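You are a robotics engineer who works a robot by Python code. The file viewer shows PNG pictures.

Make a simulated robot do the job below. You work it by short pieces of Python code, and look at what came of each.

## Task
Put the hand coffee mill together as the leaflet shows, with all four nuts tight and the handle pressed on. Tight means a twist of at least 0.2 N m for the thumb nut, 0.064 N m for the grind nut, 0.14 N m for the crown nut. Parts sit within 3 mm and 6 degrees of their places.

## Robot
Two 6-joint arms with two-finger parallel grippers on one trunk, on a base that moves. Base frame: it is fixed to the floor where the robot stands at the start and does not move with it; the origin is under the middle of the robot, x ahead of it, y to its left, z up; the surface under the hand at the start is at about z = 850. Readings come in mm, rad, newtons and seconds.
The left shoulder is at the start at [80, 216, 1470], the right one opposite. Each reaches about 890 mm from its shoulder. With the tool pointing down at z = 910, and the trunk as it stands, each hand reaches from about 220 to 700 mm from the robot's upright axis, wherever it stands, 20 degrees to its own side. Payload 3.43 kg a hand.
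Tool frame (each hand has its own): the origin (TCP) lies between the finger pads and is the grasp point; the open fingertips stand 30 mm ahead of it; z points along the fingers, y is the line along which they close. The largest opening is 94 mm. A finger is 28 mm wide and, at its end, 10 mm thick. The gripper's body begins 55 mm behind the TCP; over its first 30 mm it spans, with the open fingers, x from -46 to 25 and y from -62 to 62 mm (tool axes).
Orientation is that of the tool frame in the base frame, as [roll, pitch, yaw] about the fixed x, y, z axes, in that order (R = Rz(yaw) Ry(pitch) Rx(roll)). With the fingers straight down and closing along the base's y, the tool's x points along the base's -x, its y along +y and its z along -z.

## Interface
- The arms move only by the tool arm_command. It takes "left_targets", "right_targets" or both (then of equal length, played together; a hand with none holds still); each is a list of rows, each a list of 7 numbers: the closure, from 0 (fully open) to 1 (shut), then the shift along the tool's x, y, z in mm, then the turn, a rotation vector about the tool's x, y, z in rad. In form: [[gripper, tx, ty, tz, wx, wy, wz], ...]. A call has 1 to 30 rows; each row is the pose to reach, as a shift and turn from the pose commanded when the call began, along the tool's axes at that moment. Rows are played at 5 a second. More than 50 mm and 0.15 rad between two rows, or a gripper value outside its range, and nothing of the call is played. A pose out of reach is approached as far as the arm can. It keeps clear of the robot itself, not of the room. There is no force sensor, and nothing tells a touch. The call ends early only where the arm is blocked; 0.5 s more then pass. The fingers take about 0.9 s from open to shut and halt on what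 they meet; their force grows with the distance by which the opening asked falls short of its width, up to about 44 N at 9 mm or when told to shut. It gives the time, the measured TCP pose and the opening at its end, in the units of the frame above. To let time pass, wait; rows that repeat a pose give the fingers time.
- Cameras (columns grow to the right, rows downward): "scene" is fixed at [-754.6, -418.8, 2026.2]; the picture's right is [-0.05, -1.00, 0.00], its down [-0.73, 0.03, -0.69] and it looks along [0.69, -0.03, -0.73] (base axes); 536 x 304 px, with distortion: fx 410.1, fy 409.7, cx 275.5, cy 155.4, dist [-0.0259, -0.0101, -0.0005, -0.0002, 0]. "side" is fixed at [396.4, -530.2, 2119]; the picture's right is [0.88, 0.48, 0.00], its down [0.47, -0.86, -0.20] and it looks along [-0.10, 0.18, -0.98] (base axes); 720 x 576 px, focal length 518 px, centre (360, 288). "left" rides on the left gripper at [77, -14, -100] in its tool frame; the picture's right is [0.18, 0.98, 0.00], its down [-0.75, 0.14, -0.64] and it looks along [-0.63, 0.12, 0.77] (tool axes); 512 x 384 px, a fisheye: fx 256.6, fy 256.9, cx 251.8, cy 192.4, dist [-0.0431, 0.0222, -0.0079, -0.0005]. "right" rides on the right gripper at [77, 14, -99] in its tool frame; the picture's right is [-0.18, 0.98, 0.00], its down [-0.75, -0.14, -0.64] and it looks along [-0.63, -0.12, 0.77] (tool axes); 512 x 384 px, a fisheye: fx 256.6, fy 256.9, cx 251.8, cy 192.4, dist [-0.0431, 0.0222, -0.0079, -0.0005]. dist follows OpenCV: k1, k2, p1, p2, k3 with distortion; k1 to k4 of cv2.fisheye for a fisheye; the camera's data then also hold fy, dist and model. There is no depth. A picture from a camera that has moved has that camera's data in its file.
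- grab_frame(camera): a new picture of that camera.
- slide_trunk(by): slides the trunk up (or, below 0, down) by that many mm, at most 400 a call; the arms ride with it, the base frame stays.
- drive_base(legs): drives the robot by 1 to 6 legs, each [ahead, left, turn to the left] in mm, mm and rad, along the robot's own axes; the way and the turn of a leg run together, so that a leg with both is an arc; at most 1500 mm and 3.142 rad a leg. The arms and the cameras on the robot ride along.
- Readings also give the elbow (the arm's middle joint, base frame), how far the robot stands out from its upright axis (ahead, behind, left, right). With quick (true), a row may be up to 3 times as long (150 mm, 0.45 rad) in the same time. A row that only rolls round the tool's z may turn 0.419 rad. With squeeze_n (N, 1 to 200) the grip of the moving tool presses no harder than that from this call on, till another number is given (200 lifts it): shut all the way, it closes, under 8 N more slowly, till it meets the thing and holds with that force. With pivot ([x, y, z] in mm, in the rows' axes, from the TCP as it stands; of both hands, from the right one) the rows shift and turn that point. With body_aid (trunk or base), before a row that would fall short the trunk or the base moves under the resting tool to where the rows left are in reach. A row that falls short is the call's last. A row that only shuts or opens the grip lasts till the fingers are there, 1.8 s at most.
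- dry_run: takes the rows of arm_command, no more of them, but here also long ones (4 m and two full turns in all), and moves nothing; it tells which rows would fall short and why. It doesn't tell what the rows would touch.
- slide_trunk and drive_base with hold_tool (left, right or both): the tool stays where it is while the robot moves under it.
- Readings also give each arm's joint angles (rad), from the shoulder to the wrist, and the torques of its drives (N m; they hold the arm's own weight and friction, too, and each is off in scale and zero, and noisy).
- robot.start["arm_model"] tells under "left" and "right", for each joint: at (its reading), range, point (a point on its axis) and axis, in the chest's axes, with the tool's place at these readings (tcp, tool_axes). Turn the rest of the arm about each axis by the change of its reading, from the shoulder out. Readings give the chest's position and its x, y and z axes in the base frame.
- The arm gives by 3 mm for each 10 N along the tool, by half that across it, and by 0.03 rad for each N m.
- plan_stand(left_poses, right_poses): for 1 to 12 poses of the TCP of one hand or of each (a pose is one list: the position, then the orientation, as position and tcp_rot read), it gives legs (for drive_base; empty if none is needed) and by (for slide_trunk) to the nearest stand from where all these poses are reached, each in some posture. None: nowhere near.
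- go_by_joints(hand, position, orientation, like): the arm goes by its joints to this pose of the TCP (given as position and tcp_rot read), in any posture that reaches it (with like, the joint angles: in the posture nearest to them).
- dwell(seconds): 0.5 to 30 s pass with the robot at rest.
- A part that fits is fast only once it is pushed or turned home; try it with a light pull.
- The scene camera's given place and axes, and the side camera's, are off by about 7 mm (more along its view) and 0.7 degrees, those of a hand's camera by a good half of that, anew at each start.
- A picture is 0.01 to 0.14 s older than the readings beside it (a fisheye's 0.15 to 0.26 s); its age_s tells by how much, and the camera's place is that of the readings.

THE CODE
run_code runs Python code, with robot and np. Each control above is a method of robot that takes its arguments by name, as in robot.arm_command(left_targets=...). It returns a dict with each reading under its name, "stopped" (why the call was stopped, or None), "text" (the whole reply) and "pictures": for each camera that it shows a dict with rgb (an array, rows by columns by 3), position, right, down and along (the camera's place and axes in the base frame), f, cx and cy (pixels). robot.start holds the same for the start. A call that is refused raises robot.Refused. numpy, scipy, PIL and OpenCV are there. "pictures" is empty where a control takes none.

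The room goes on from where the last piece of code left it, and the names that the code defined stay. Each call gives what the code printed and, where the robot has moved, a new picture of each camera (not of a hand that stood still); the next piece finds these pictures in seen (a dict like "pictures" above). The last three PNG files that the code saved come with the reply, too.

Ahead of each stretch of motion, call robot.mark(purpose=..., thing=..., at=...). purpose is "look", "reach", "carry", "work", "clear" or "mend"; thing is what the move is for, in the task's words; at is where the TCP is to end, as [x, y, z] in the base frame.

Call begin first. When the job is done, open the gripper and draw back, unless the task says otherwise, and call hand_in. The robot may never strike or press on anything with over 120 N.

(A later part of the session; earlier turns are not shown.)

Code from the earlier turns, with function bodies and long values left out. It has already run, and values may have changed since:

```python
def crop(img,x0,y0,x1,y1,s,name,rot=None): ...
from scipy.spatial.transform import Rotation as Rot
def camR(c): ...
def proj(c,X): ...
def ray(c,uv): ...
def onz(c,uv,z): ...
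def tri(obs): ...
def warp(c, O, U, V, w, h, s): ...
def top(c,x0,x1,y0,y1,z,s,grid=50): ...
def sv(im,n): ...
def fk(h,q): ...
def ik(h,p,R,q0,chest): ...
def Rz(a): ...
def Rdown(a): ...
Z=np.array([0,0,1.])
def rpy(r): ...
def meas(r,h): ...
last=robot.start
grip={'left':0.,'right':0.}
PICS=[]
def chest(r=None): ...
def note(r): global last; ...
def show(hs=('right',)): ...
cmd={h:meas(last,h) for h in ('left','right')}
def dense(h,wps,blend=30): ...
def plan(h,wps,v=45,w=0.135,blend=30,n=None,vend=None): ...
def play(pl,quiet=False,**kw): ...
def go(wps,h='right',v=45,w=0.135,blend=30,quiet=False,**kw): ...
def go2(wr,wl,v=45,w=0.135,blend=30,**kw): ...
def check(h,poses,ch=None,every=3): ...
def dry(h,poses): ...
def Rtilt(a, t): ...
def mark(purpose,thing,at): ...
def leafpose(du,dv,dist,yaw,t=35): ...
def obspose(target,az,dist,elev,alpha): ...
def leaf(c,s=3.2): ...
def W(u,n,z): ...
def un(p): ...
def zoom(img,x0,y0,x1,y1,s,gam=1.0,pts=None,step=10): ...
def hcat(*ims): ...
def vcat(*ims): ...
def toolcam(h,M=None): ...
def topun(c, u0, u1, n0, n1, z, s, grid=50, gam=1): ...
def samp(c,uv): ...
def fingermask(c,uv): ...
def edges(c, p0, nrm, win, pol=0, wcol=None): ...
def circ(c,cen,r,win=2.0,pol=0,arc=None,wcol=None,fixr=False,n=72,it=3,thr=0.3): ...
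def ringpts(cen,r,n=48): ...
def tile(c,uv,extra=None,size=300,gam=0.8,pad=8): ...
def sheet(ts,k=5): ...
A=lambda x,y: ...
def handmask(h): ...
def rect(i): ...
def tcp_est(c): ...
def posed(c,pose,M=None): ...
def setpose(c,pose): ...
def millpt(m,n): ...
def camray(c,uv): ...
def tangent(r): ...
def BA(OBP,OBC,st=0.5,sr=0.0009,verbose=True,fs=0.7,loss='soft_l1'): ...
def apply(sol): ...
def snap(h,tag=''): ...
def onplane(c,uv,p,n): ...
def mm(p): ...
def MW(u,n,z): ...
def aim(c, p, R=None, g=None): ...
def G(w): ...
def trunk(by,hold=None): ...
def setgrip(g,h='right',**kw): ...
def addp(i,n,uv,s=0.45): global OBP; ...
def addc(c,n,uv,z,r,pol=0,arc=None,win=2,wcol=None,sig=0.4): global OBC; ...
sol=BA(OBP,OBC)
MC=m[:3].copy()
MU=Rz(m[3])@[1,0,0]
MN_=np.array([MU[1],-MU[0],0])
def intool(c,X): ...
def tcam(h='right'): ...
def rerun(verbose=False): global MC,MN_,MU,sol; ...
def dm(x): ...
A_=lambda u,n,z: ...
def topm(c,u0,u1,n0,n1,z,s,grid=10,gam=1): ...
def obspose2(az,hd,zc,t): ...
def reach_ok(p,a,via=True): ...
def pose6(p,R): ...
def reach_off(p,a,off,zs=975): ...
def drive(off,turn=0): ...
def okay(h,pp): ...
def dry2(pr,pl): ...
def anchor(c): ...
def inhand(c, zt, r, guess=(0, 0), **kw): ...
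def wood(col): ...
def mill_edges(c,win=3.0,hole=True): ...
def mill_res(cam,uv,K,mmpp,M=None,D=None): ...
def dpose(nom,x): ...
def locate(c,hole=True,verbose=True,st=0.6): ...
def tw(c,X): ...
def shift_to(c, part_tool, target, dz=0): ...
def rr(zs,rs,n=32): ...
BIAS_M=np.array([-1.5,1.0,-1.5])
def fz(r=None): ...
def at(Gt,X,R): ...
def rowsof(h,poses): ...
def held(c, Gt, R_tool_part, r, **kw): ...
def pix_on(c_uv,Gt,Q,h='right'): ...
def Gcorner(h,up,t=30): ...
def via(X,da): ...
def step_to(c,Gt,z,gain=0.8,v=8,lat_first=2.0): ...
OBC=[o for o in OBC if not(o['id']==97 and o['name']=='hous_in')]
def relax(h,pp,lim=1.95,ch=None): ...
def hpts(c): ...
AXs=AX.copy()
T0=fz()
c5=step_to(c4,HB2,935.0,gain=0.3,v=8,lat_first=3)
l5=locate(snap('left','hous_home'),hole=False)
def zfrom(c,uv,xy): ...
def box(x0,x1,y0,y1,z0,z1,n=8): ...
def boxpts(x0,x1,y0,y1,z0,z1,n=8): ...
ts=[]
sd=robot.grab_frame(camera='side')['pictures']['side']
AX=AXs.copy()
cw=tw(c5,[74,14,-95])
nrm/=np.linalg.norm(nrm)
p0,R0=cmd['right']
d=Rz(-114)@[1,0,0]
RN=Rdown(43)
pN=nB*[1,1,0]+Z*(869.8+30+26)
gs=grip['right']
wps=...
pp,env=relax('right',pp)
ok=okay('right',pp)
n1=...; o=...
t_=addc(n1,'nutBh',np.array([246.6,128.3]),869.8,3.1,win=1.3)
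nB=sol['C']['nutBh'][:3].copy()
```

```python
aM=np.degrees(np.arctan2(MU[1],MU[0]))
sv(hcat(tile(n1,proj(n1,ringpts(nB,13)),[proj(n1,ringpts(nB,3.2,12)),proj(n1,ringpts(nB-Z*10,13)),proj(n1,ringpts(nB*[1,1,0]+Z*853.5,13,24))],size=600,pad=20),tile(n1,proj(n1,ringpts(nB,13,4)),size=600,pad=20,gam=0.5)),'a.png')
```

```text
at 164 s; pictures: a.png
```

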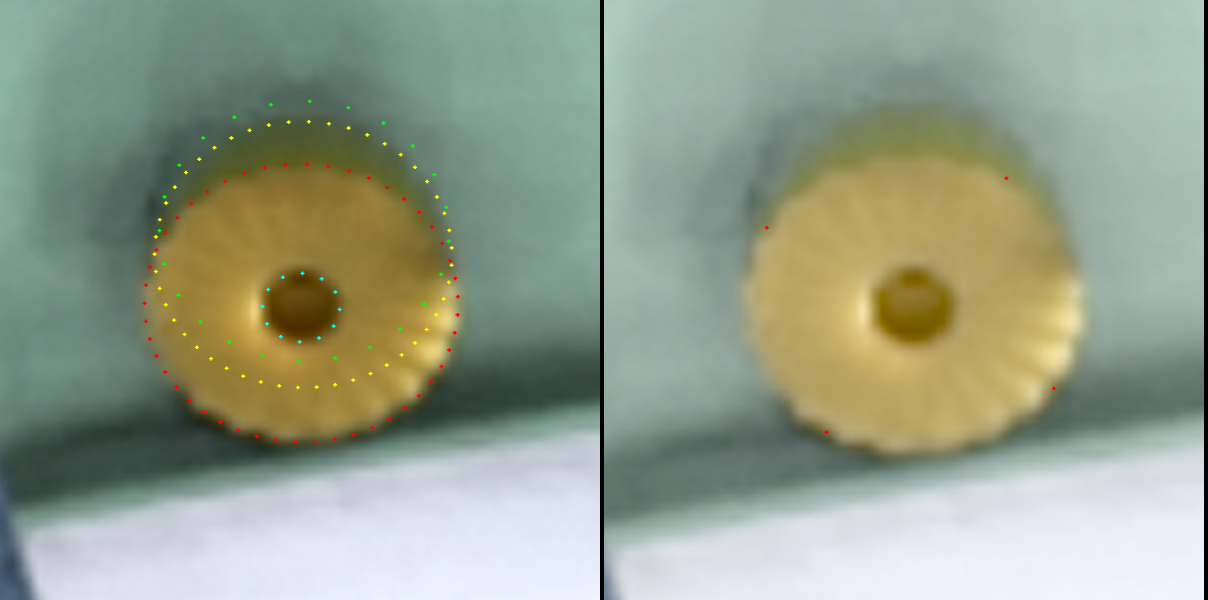

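```python
tgt=nB*[1,1,0]+Z*889.6
a_=aim(n1,tgt,None,G(40))
mark('reach','thumb nut',tgt)
go([(a_[0]+Z*16,None,G(41)),a_],v=16,blend=6)
n2=snap('right','nutB_down')
t_=addc(n2,'nutBh',nB,869,3.2,win=1.8)
o=circ(n2,nB,13.2,2.0,wcol=np.array([-1,0.5,0.5]),arc=[(-60,150)]); print(un(o['c']),o['r'],o['rms'],intool(n2,o['c']),intool(n2,OBC[-1]['c']))
sv(hcat(t_,tile(n2,o['uv'],size=500,pad=35)),'a.png')
```

```text
right t 165.4 p [ 390.3 -525.7  891.8] err [-1.01  0.18 -0.58] rot err [-0.11 -0.02  0.12] w 40.8 q [ 0.81  0.46  0.    1.01  0.   -1.48 -1.83] chest z 1469.2 stop None
113 nutBh [-65.7  648.63 868.73] 3.35 0.08 69
[-65.66 648.7  868.73] 12.755455818799096 0.11300644641315152 [-3.31  2.34 22.51] [-3.27  2.41 22.51]
at 165 s; pictures: scene, right, side, a.png
```

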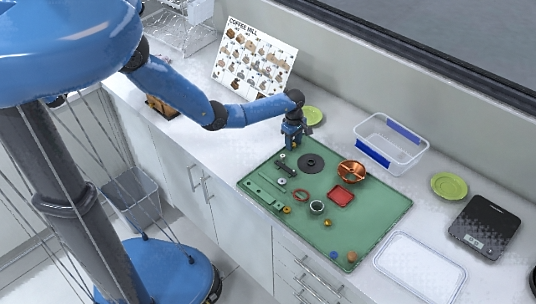

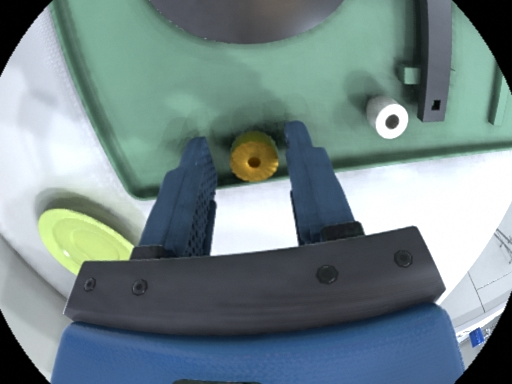

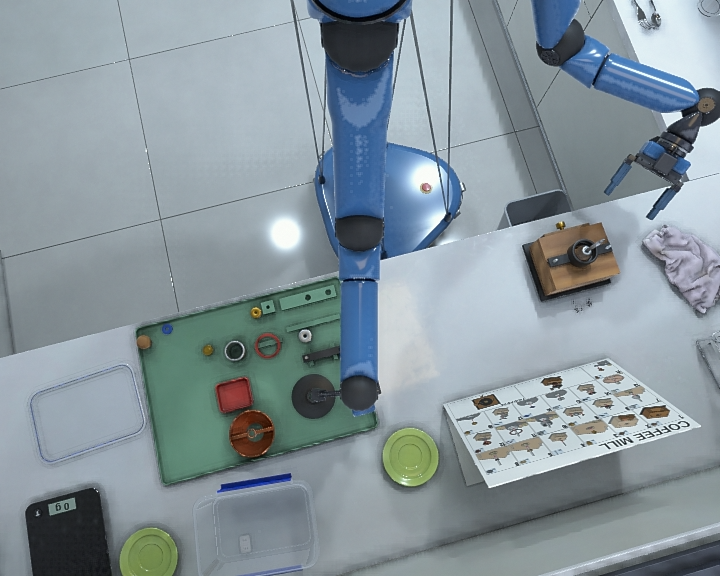

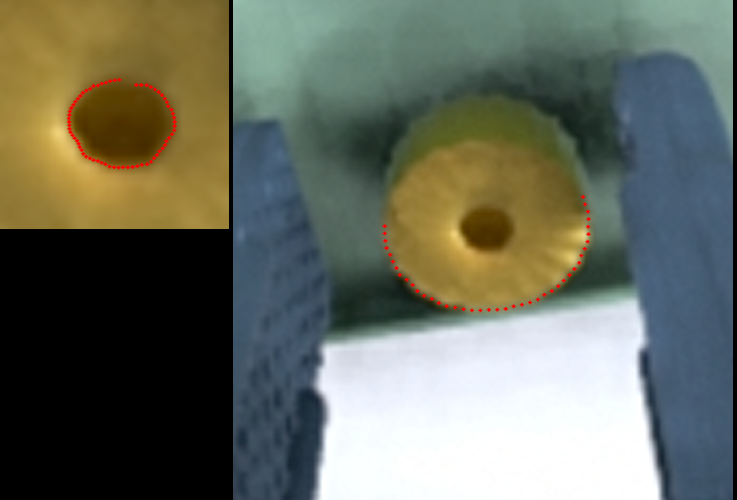

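```python
ts=[addc(n1,'whiteh',np.array([364.,90.5]),873.5,3.9,win=1.5),addc(n2,'whiteh',np.array([392.,121.7]),873.5,3.9,win=1.5),
    addc(n1,'white',np.array([364.,90.5]),873.3,10.2,win=1.5),addc(n2,'white',np.array([392.,121.7]),873.3,10.2,win=1.5),
    addc(n1,'crankh',np.array([405.,77.]),868,3.1,win=1.5),addc(n2,'crankh',np.array([436.,104.5]),868,3.1,win=1.5)]
sv(sheet(ts,6),'a.png')
rerun(); nB=sol['C']['nutBh'][:3].copy()
print(un(nB),intool(n2,nB),intool(n1,nB)); 
for c in (n1,n2): print(un(c['pose'][0]),un(tcp_est(c)[0]),un(c['cmd'][0]))
```

```text
111 whiteh [-84.86 577.4  873.5 ] 4.16 0.04 72
113 whiteh [-83.35 574.67 873.5 ] 4.13 0.05 72
111 white [-84.83 577.31 873.3 ] 9.94 0.08 72
113 white [-83.25 574.46 873.3 ] 9.96 0.07 72
111 crankh [-91.59 544.73 868.  ] 3.44 0.26 57
113 crankh [-89.86 541.71 868.  ] 3.24 0.29 61
cost 254.51284730435802 1590
right [-6.38  0.12  9.24] [-0.17 -0.37 -0.24] sd [0.24 0.2  0.51] [0.04 0.05 0.05]
left [ 1.22 -1.34  1.8 ] [-0.83 -0.78 -0.15] sd [0.42 0.36 0.6 ] [0.06 0.07 0.07]
finger [13.69  0.83 -0.57] [0.19 0.23 0.47]
mill [698.01   2.02 935.22  43.12  79.84  64.49  66.11  24.03] [0.3  0.37 0.43 0.12 0.24 0.24 0.27 0.31]
[-66.43 649.4  871.16] [-2.37  2.42 20.7 ] [ 3.34 -1.09 52.22]
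[-63.13 648.23 923.38] [-66.85 649.22 922.48] [-65.98 650.68 925.8 ]
[-68.77 651.81 891.87] [-68.93 651.04 891.24] [-67.92 651.96 892.38]
at 165 s; pictures: a.png
```

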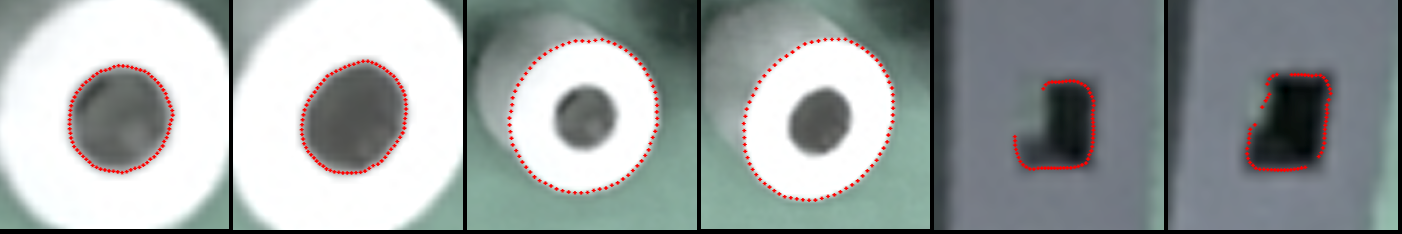

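```python
n2b=snap('right','nutB_down2'); print(n2.get('age_s'),n2b.get('age_s'),n1.get('age_s'))
setpose(n2b,n2['pose']); o=circ(n2b,nB,3.3,1.5); print(intool(n2b,o['c']))
e=intool(n2b,o['c']); 
go([(cmd['right'][0]+cmd['right'][1]@np.array([e[0],e[1],0.7]),None,G(36))],v=4,quiet=False)
n3=snap('right','nutB_down3'); o=circ(n3,tw(n3,[0,0,20]),3.3,2.5); o=circ(n3,o['c'],3.3,1.3); print(intool(n3,o['c']))
sv(tile(n3,o['uv'],size=500,pad=40),'a.png')
```

```text
0.152 0.152 0.168
[-2.15  2.49 20.7 ]
right t 166.5 p [ 390.2 -523.1  890.7] err [-0.97 -0.51 -0.98] rot err [-0.11 -0.02  0.12] w 35.7 q [ 0.81  0.45  0.    1.03  0.   -1.48 -1.83] chest z 1469.2 stop None
[-1.44 -0.69 20.  ]
at 166 s; pictures: scene, right, side, a.png
```

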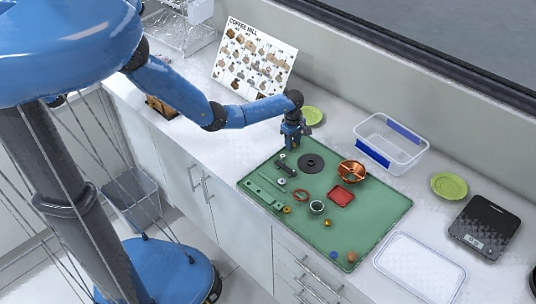

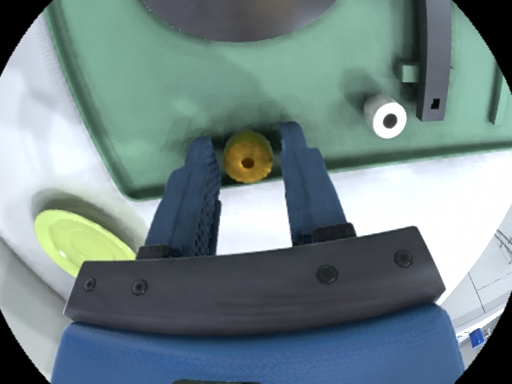

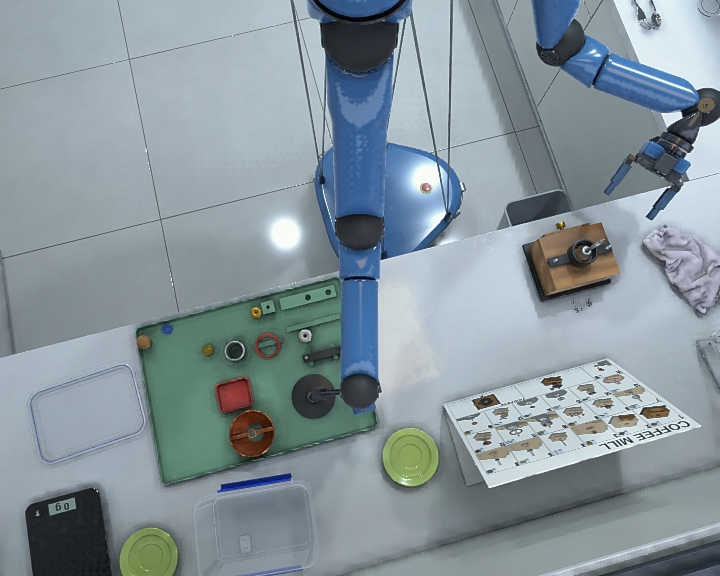

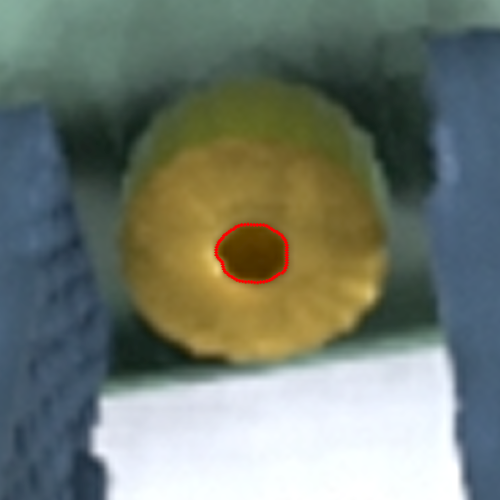

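```python
p_=cmd['right'][0]+cmd['right'][1]@np.array([-1.2,-0.3,0])
play({'right':[(p_,cmd['right'][1],G(33)),(p_,cmd['right'][1],1.0)]},squeeze_n=20,quiet=True)
setgrip(1.0)
n4=snap('right','nutB_grip'); o=circ(n4,tw(n4,[0,0,19.6]),3.3,2.5); o=circ(n4,o['c'],3.3,1.3); print(intool(n4,o['c']),o['r'],un(n4['pose'][0]))
sv(tile(n4,o['uv'],size=500,pad=40),'a.png')
```

```text
right t 168.0 p [ 393.5 -521.3  888.6] err [ 1.24  0.69 -3.08] rot err [-0.01  0.07  0.12] w 23.5 q [ 0.81  0.46  0.    1.02  0.   -1.48 -1.82] chest z 1469.2 stop None
[-0.19 -0.24 19.6 ] 3.2504779771166015 [-64.38 650.26 889.23]
at 168 s; pictures: scene, right, side, a.png
```

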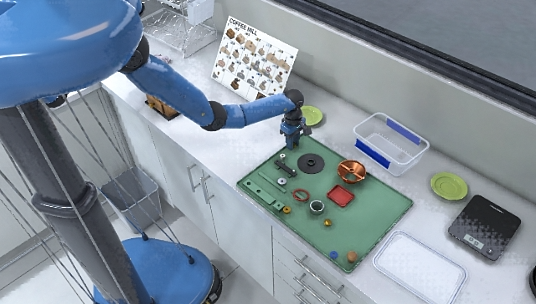

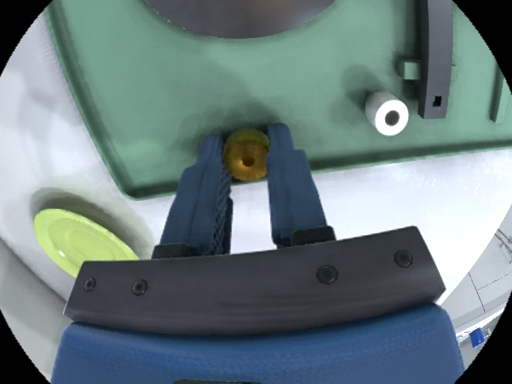

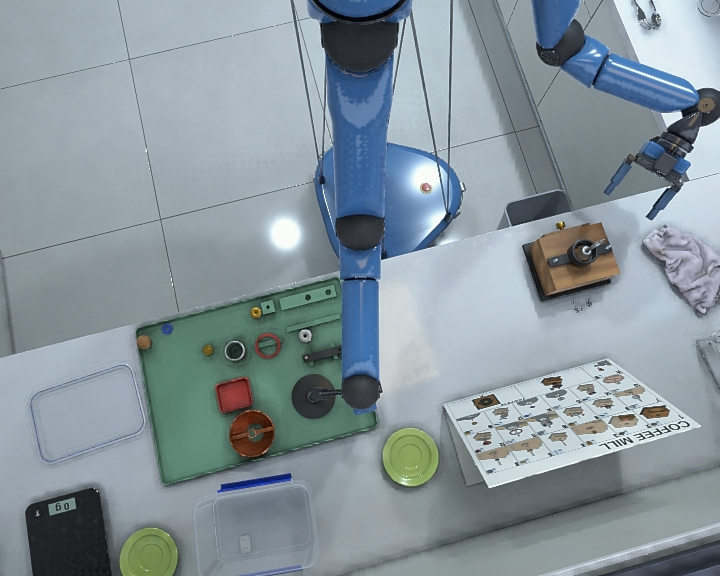

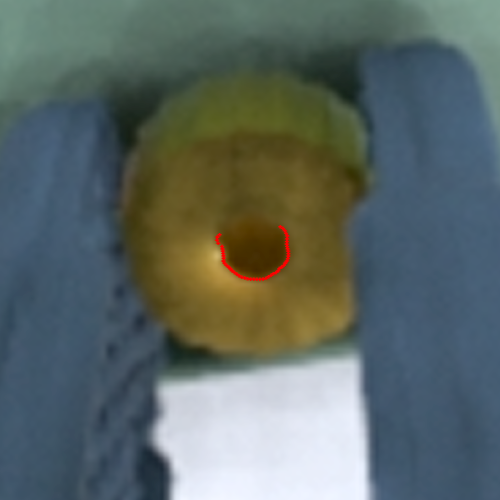

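```python
p0,R0=cmd['right']
SA=MW(-66.1,0,0); SB=MW(66.1,0,0)
RS=Rdown(168)
pS=SA+Z*1020-BIAS_M
wps=[(p0+Z*45,Rdown(48)),(W(130,605,985),Rdown(95)),(MW(-170,45,1020),Rdown(150)),(pS,RS)]
pp=plan('right',wps,v=42,w=0.135,blend=22); pp,env=relax('right',pp); print(len(pp),env); check('right',pp,every=6)
if okay('right',pp):
    mark('carry','thumb nut',SA+Z*980)
    play({'right':pp})
    import time; time.sleep(0.3)
    c1=locate(snap('right','nut_over'),hole=False); l1=locate(snap('left','nut_over'),hole=False)
    print(mm(tw(c1,[0,0,19.6])),mm(tw(c1,[0,0,37])),c1['pose'][1][:,2])
    sv(zoom(l1['rgb'],160,50,260,150,7,0.6,[proj(l1,ringpts(tw(c1,[0,0,19.6]),12.8,24)),proj(l1,ringpts(tw(c1,[0,0,37]),12.8,24))]),'a.png')
```

```text
18 [0. 0. 0. 0. 0. 0. 0. 0. 0. 0. 0. 0. 1. 1. 1. 0. 0. 0.]
0 [ 392. -522.  918.] q [ 0.8   0.44  1.14 -0.   -1.58 -1.87] e 0.0 elb [ 239. -244. 1157.] wr [ 392. -522. 1123.]
6 [ 496. -371.  981.] q [ 0.43  0.29  1.57 -0.   -1.86 -2.29] e 0.0 elb [ 255. -168. 1132.] wr [ 496. -371. 1186.]
12 [ 581. -196. 1012.] q [-0.    0.28  1.67 -0.   -1.94 -2.66] e 0.0 elb [ 280. -115. 1132.] wr [ 578. -196. 1217.]
17 [ 651.  -44. 1022.] q [-0.34  0.45  1.45 -0.   -1.9  -2.86] e 0.0 elb [ 339.  -66. 1160.] wr [ 651.  -44. 1227.]
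right t 172.2 p [ 649.2  -42.1 1015.8] err [-2.06  2.06 -5.7 ] rot err [-0.1  -0.04  0.43] w 23.5 q [-0.34  0.44  0.    1.45  0.   -1.89 -2.87] chest z 1469.2 stop None
117 right dp [-0.09  2.49  0.81] dr [ 0.04 -0.08 -0.09] n [31 22 18 30  0] med [-0.27, -0.23, 0.5, 0.26, None] mad 0.31
118 left dp [ 0.75 -1.17 -1.04] dr [0.08 0.1  0.  ] n [37 19 27 46  0] med [0.03, -0.11, 0.39, 0.18, None] mad 0.20
[-64.86  -1.42 996.73] [-64.84  -1.4  979.33] [ 0.  0. -1.]
at 172 s; pictures: scene, right, side, a.png
```

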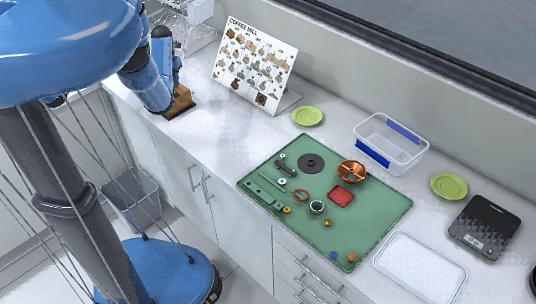

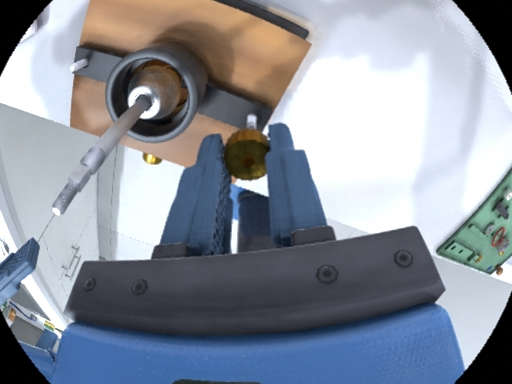

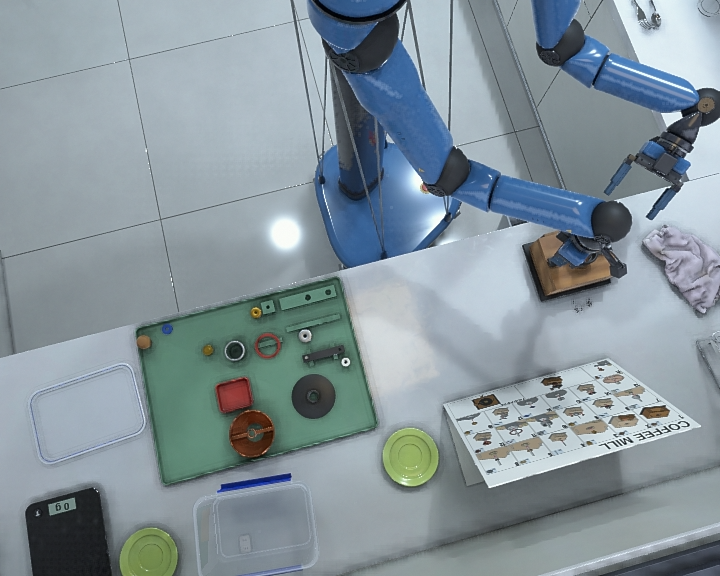

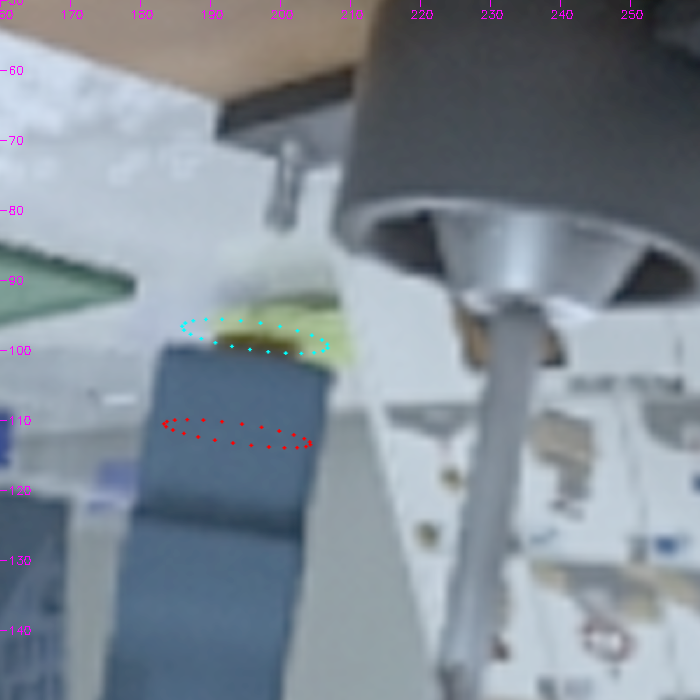

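```python
c1=locate(snap('right','nut_over2'),hole=False)
print(mm(tw(c1,[0,0,19.6])),mm(tcp_est(c1)[0]),mm(c1['cmd'][0]))
def model(c):
    return [proj(c,np.vstack([ringpts(S+Z*z,2.5,10) for S in (SA,SB) for z in (942,959.2)])),proj(c,ringpts(MC*[1,1,0]+Z*971.3,30,36)),proj(c,np.vstack([ringpts(AX+Z*1063,2.5,10),ringpts(AX+Z*1031,4,10)])),proj(c,np.array([MW(u,n,941.7) for u in (-77,-60,-45,45,60,77) for n in (-11,11)]))]
sv(zoom(c1['rgb'],40,0,330,230,4.5,0.8,model(c1)),'a.png')
sv(zoom(c1['rgb'],215,90,290,190,9,0.8,model(c1)+[proj(c1,ringpts(tw(c1,[0,0,19.6]),3.3,12))]),'b.png')
```

```text
119 right dp [-0.1   2.48  0.83] dr [ 0.04 -0.08 -0.1 ] n [31 23 18 30  0] med [-0.26, -0.22, 0.49, 0.27, None] mad 0.29
[-64.87  -1.42 996.75] [ -66.52    0.43 1015.52] [ -65.69    1.76 1021.5 ]
at 172 s; pictures: a.png, b.png
```

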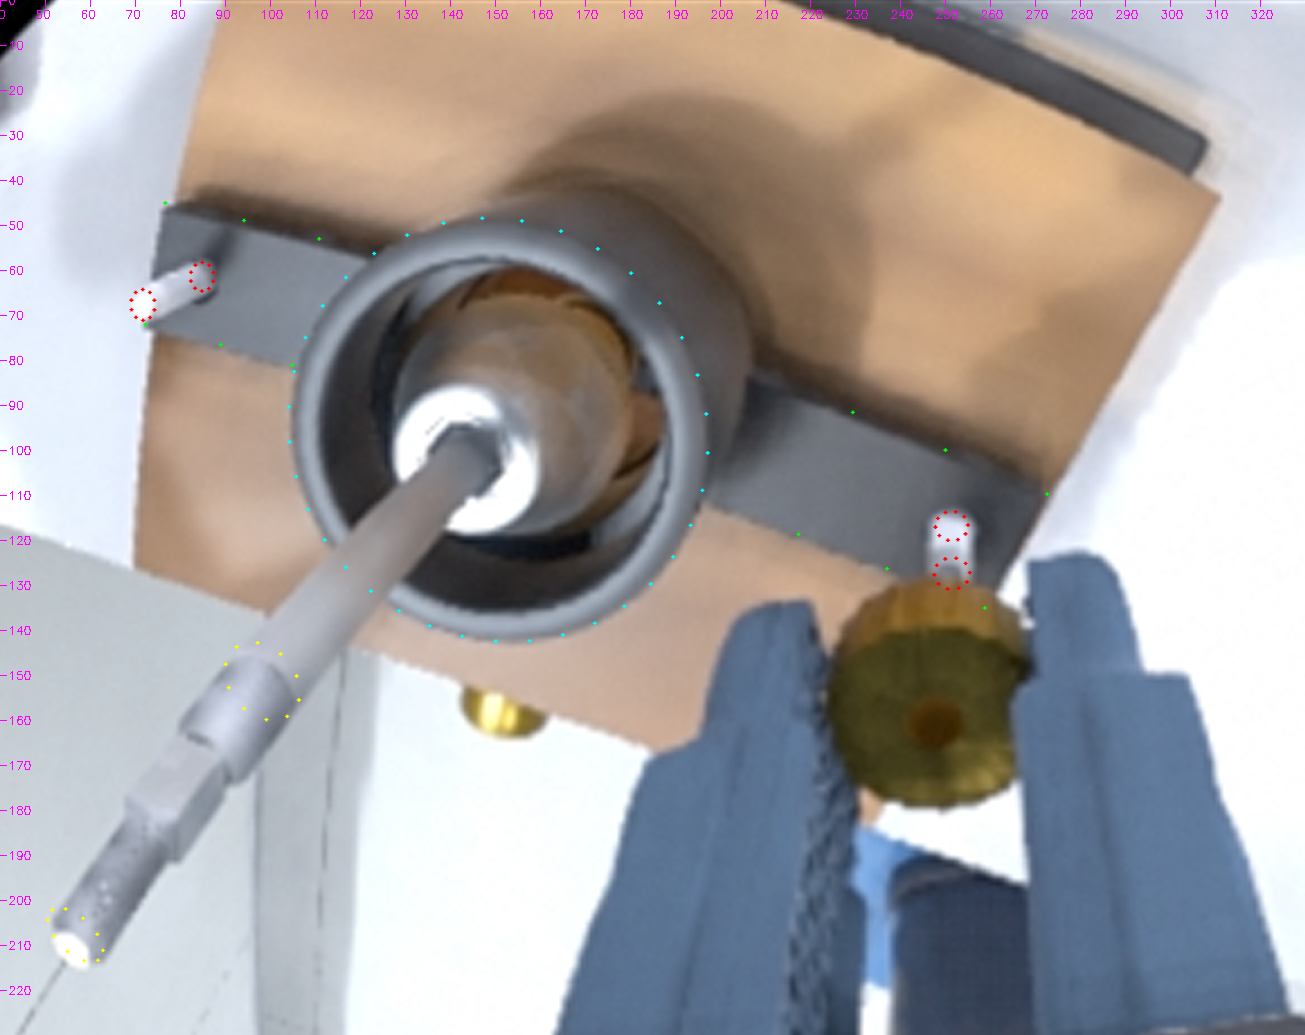

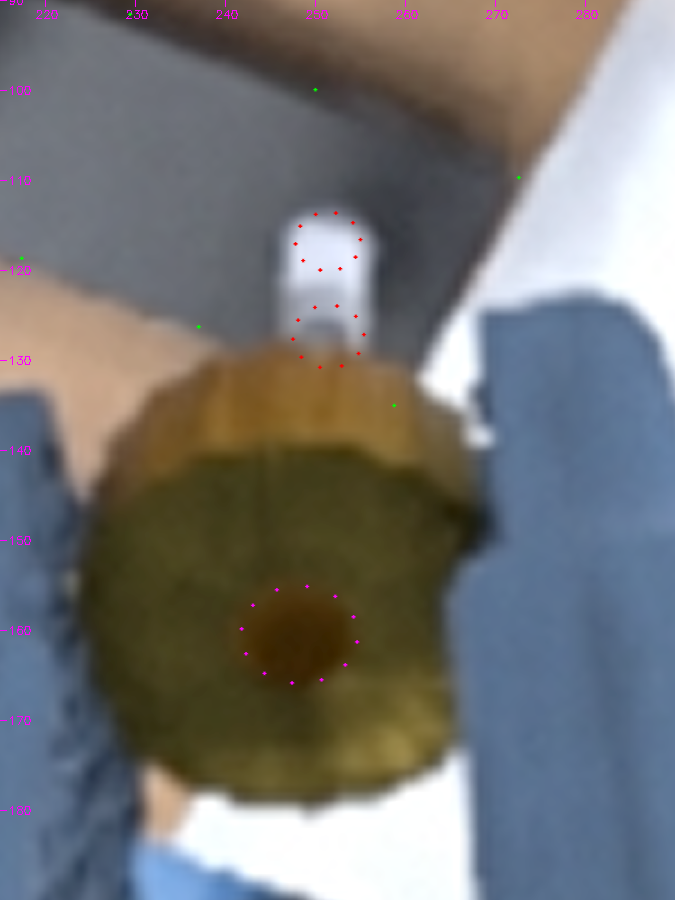

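```python
NT=np.array([-0.3,-0.2,19.6]); NBt=NT+[0,0,17]
def step2(c,Gt,xy,z,gain=0.8,v=8,lat_first=2.0,hole=False,dR=None):
    X=tw(c,Gt); e=(X-xy)*[1,1,0]; base=c['cmd'][0]-e*gain; dz=X[2]-z
    go([(base-Z*min(lat_first,dz*0.5),dR),(base-Z*dz,)],v=v,blend=2,quiet=True)
    if last['stopped']: print('stopped')
    c2=locate(snap('right','step'),hole=hole,verbose=False); X2=tw(c2,Gt)
    print('off',(mm(X2)-mm(xy))[:2].round(2),'z',X2[2].round(2),'dT',(fz()-T0).round(2),'raw z',(tcp_est(c2)[0]+c2['pose'][1]@Gt)[2].round(1),'cmd z',(cmd['right'][0]+cmd['right'][1]@Gt)[2].round(1)); return c2
T0=fz()
c2=step2(c1,NBt,SA,962.5,gain=0.9,v=10,lat_first=6)
l2=snap('left','nut_near'); setpose(l2,l1['pose'])
def lview(l,c,S,s=9):
    m=proj(l,S+Z*962).astype(int)
    return zoom(l['rgb'],m[0]-28,m[1]-28,m[0]+28,m[1]+28,s,0.6,[proj(l,ringpts(tw(c,NBt),7.5,16)),proj(l,np.array([S+Z*z for z in range(942,960,4)]))])
sv(hcat(lview(l2,c2,SA),zoom(c2['rgb'],215,100,290,190,6,0.8,model(c2)+[proj(c2,ringpts(tw(c2,NT),3.3,12))])),'a.png')
```

```text
off [-0.65  0.94] z 966.31 dT [-0.62 -0.59  0.01  0.47 -0.01  0.09 -0.02] raw z 964.3 cmd z 967.6
at 173 s; pictures: scene, right, side, a.png
```

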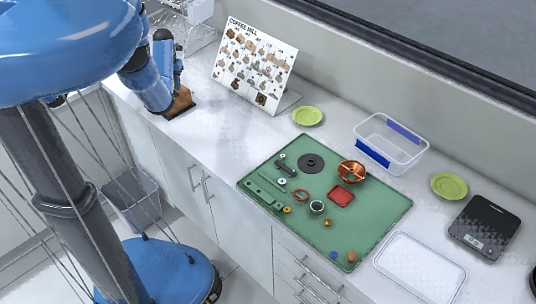

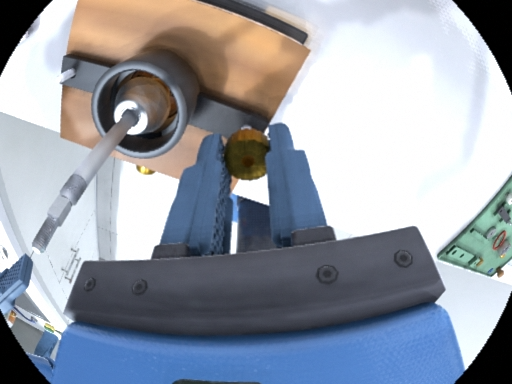

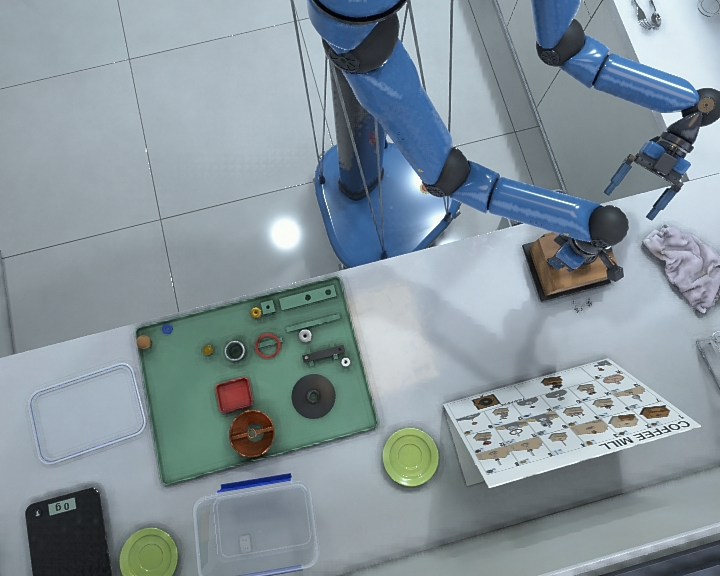

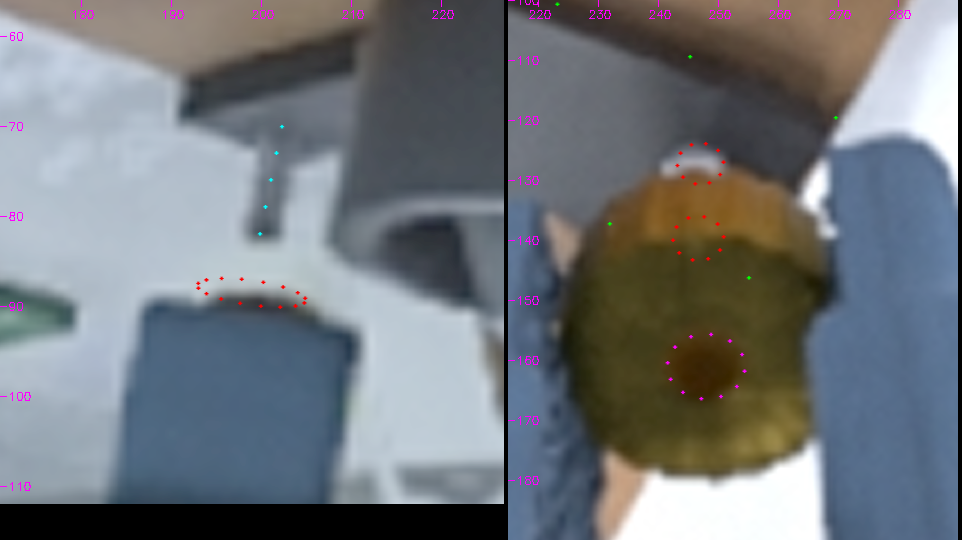

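```python
NBt=NT+[0,0,15]; T0=fz()
SAc=SA+MU*0.25-MN_*0.15
c3=step2(c2,NBt,SAc,961.0,gain=0.8,v=5,lat_first=2)
l3=snap('left','nut_near2'); setpose(l3,l1['pose'])
sv(hcat(lview(l3,c3,SA),zoom(c3['rgb'],50,40,300,190,3.4,0.8,model(c3)+[proj(c3,ringpts(tw(c3,NT),3.3,12))])),'a.png')
```

```text
off [0.1  0.75] z 961.93 dT [ 0.06  0.82 -0.1  -0.4   0.07  0.05 -0.01] raw z 960.5 cmd z 962.3
at 174 s; pictures: scene, right, side, a.png
```

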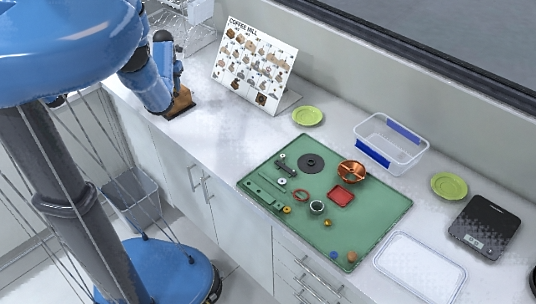

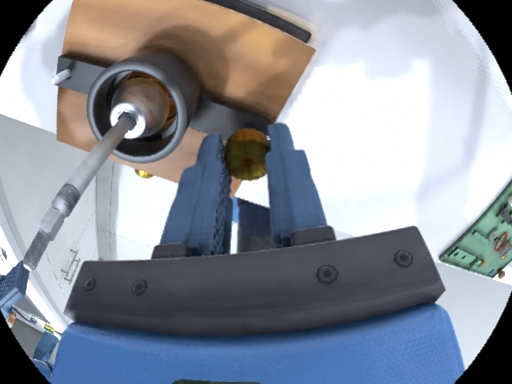

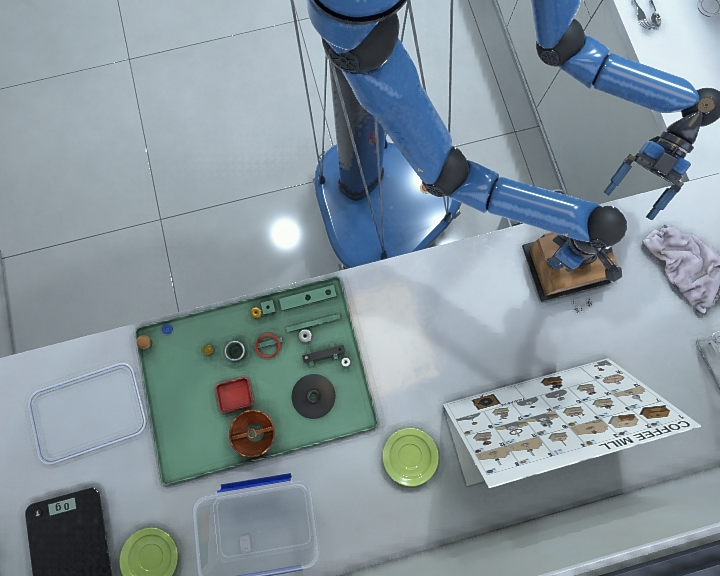

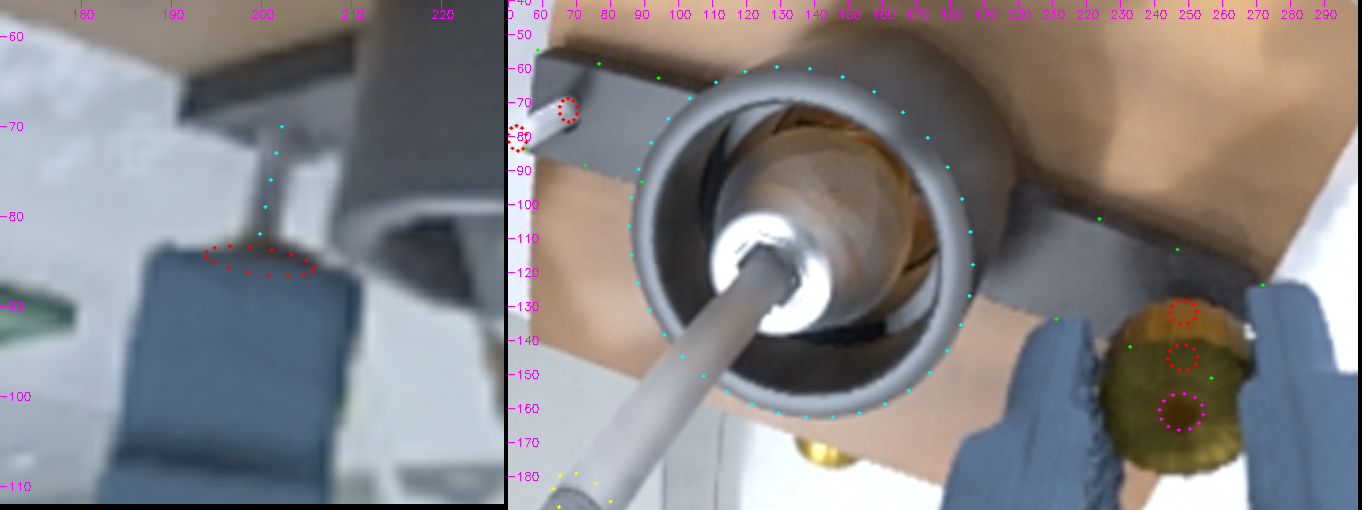

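```python
T0=fz()
c4=step2(c3,NBt,SAc,956.0,gain=0.6,v=4,lat_first=1)
l4=snap('left','nut_in'); setpose(l4,l1['pose'])
sv(hcat(lview(l4,c4,SA),zoom(c4['rgb'],215,100,290,190,6,0.7,[proj(c4,ringpts(tw(c4,NT),3.3,12))])),'a.png')
```

```text
off [-0.51 -0.37] z 956.1 dT [ 0.24 -0.45 -0.01  0.69 -0.1   0.15  0.  ] raw z 954.6 cmd z 956.4
at 175 s; pictures: scene, right, side, a.png
```

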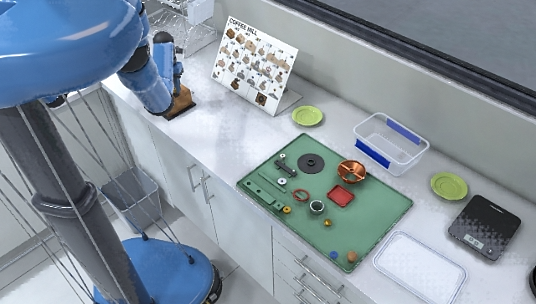

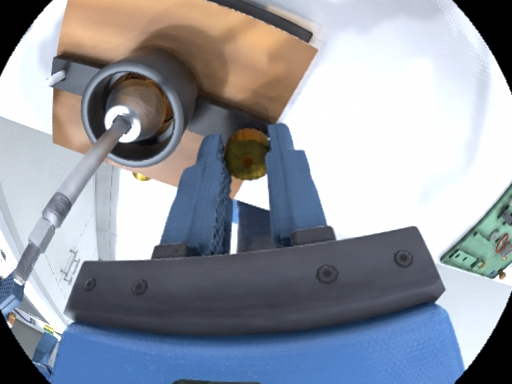

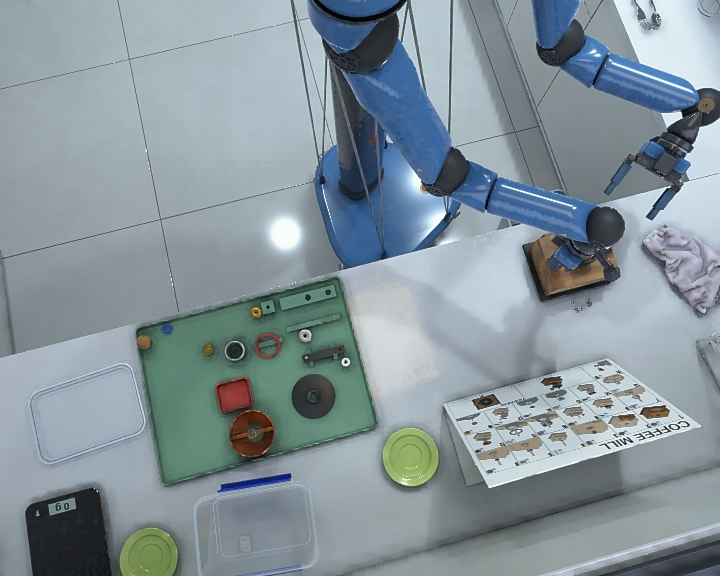

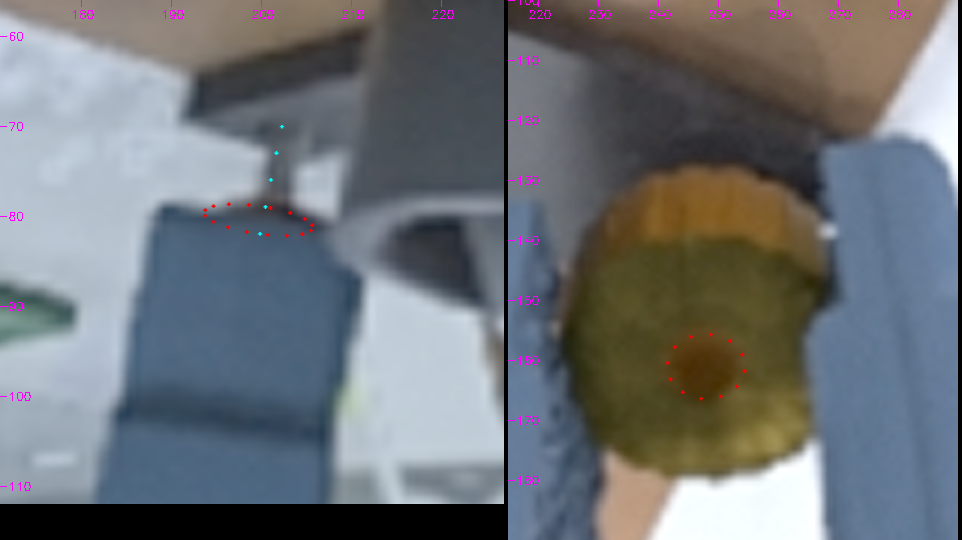

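```python
c5=step2(c4,NBt,SAc,950.5,gain=0.5,v=4,lat_first=1)
l5=locate(snap('left','nut_in'),hole=False,verbose=False)
sv(hcat(lview(l5,c5,SA),zoom(c5['rgb'],215,100,290,190,6,0.7,[proj(c5,ringpts(tw(c5,NT),3.3,12))])),'a.png')
```

```text
off [-0.46 -1.08] z 950.45 dT [ 0.42  1.31  0.1   0.26 -0.18  0.49 -0.03] raw z 949.4 cmd z 950.8
at 176 s; pictures: scene, right, side, a.png
```

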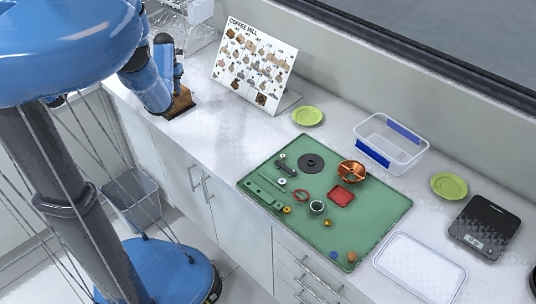

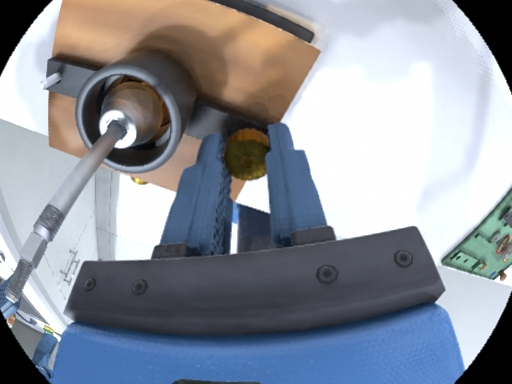

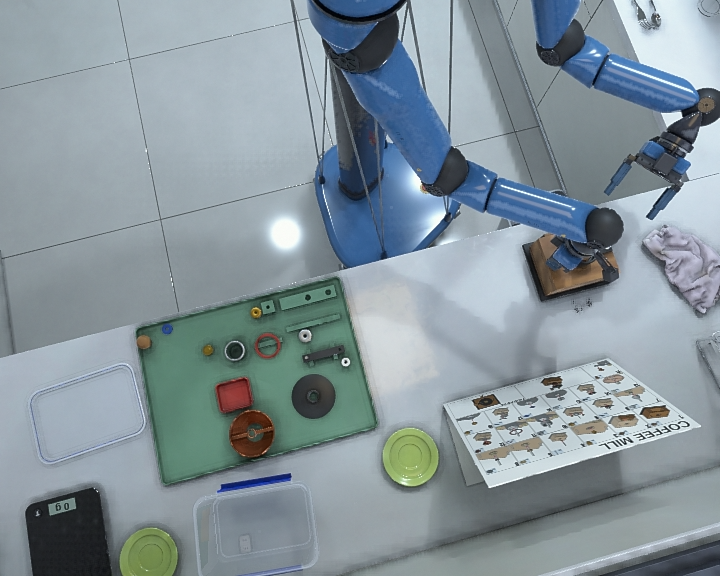

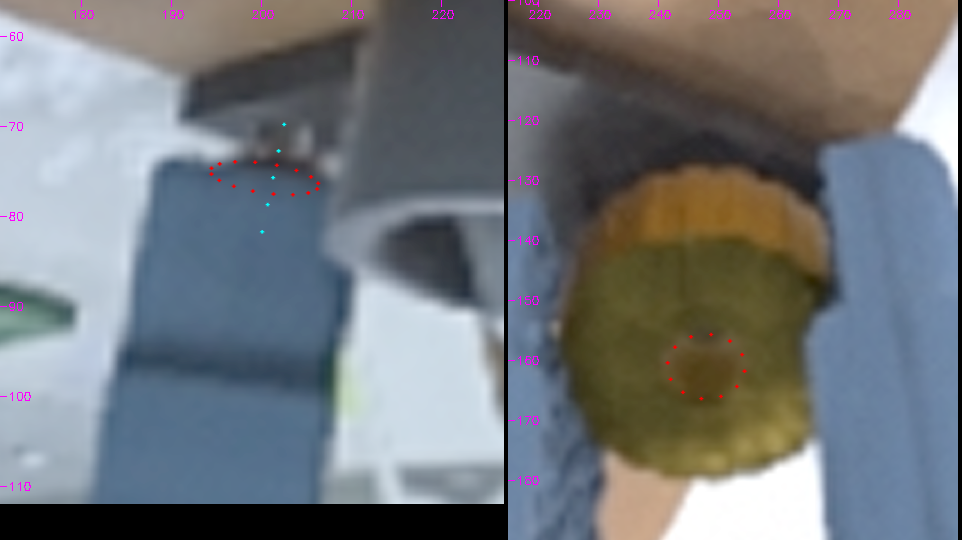

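```python
c6=step2(c5,NBt,SAc,945.5,gain=0.7,v=4,lat_first=1)
l6=locate(snap('left','nut_in'),hole=False,verbose=False)
sv(hcat(lview(l6,c6,SA),zoom(c6['rgb'],215,100,290,190,6,0.7,[proj(c6,ringpts(tw(c6,NT),3.3,12))])),'a.png')
```

```text
off [-0.63 -1.27] z 949.3 dT [ 1.17 -2.01  0.1  -2.02 -0.53  1.44 -0.01] raw z 949.3 cmd z 945.9
at 176 s; pictures: scene, side, a.png
```

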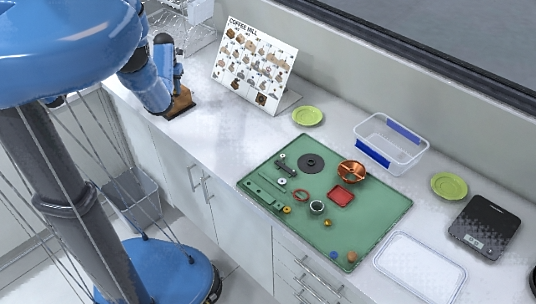

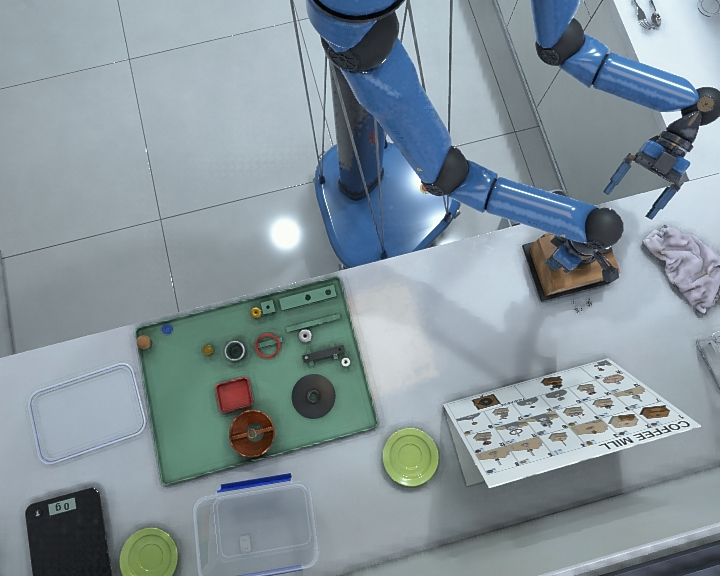

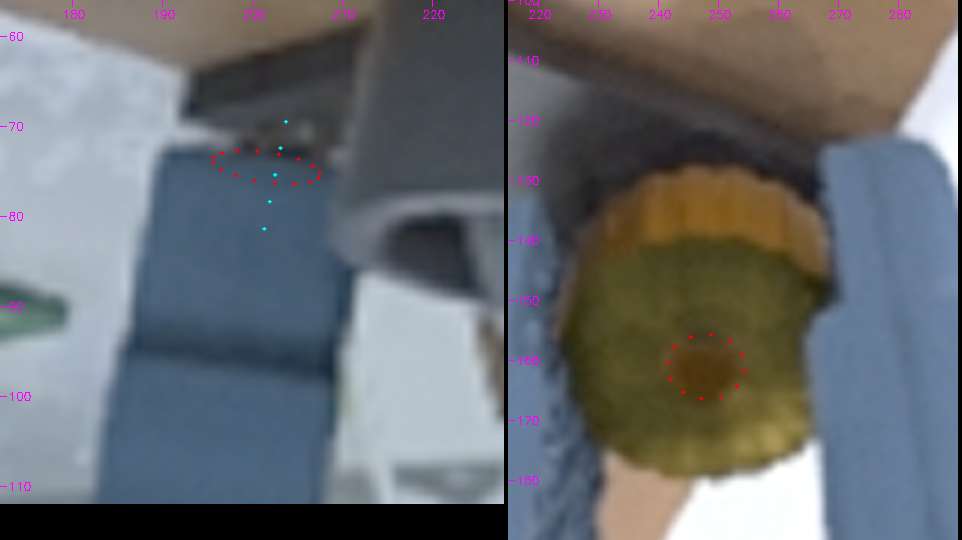

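```python
def wrench(dT,h='right',r=None,pt=np.array([0,0,25.])):
    r=r or last; q=np.array(r[h+'_joint angles']); cp,cR=chest(r)
    def pos(q):
        a,b,_=fk(h,q); return cp+cR@(a+b@pt),cR@b
    p0,R0=pos(q); J=[]
    for i in (0,1,3,4,5,6):
        q2=q.copy(); q2[i]+=1e-4; p1,R1=pos(q2); J.append(np.r_[(p1-p0)/1e-4/1000,Rot.from_matrix(R1@R0.T).as_rotvec()/1e-4])
    J=np.array(J); tq=-np.asarray(dT)[[0,1,3,4,5,6]]; w=1/np.array([0.45,0.7,0.45,0.12,0.12,0.03])
    F=np.linalg.lstsq((J[:5,:3])*w[:5,None],tq[:5]*w[:5],rcond=None)[0]
    return np.array([F@MU,F@MN_,F[2]]).round(1)
print(wrench(fz()-T0))
NT=np.array([1.0,-0.2,17.6]); NBt=NT+[0,0,17]
def rollposes(p,R,ang,piv=np.zeros(3),dz=0,g=None,step=0.41,h='right'):
    n=int(np.ceil(abs(ang)/step)); out=[]; piv=np.asarray(piv,float)*[1,1,0]
    for k in range(1,n+1):
        Rk=R@Rot.from_rotvec([0,0,ang*k/n]).as_matrix(); out.append((p+R@piv-Rk@piv-Z*dz*k/n,Rk,grip[h] if g is None else g))
    return out
for kw in (dict(),dict(piv=NT),dict(piv=NT,dz=1.5)):
    rr=rowsof('right',rollposes(*cmd['right'],5.7,**kw))
    try: print(kw,robot.dry_run(right_targets=rr)['text'])
    except Exception as e: print(kw,'REFUSED',e)
print(last["right joints allow a turn about the tool's z of"])
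```

```text
[-3.3 -5.7 10.3]
{} every row is in reach
{'piv': array([ 1. , -0.2, 17.6])} every row is in reach
{'piv': array([ 1. , -0.2, 17.6]), 'dz': 1.5} every row is in reach
[5.76, 0.0]
at 176 s; pictures: scene, side
```

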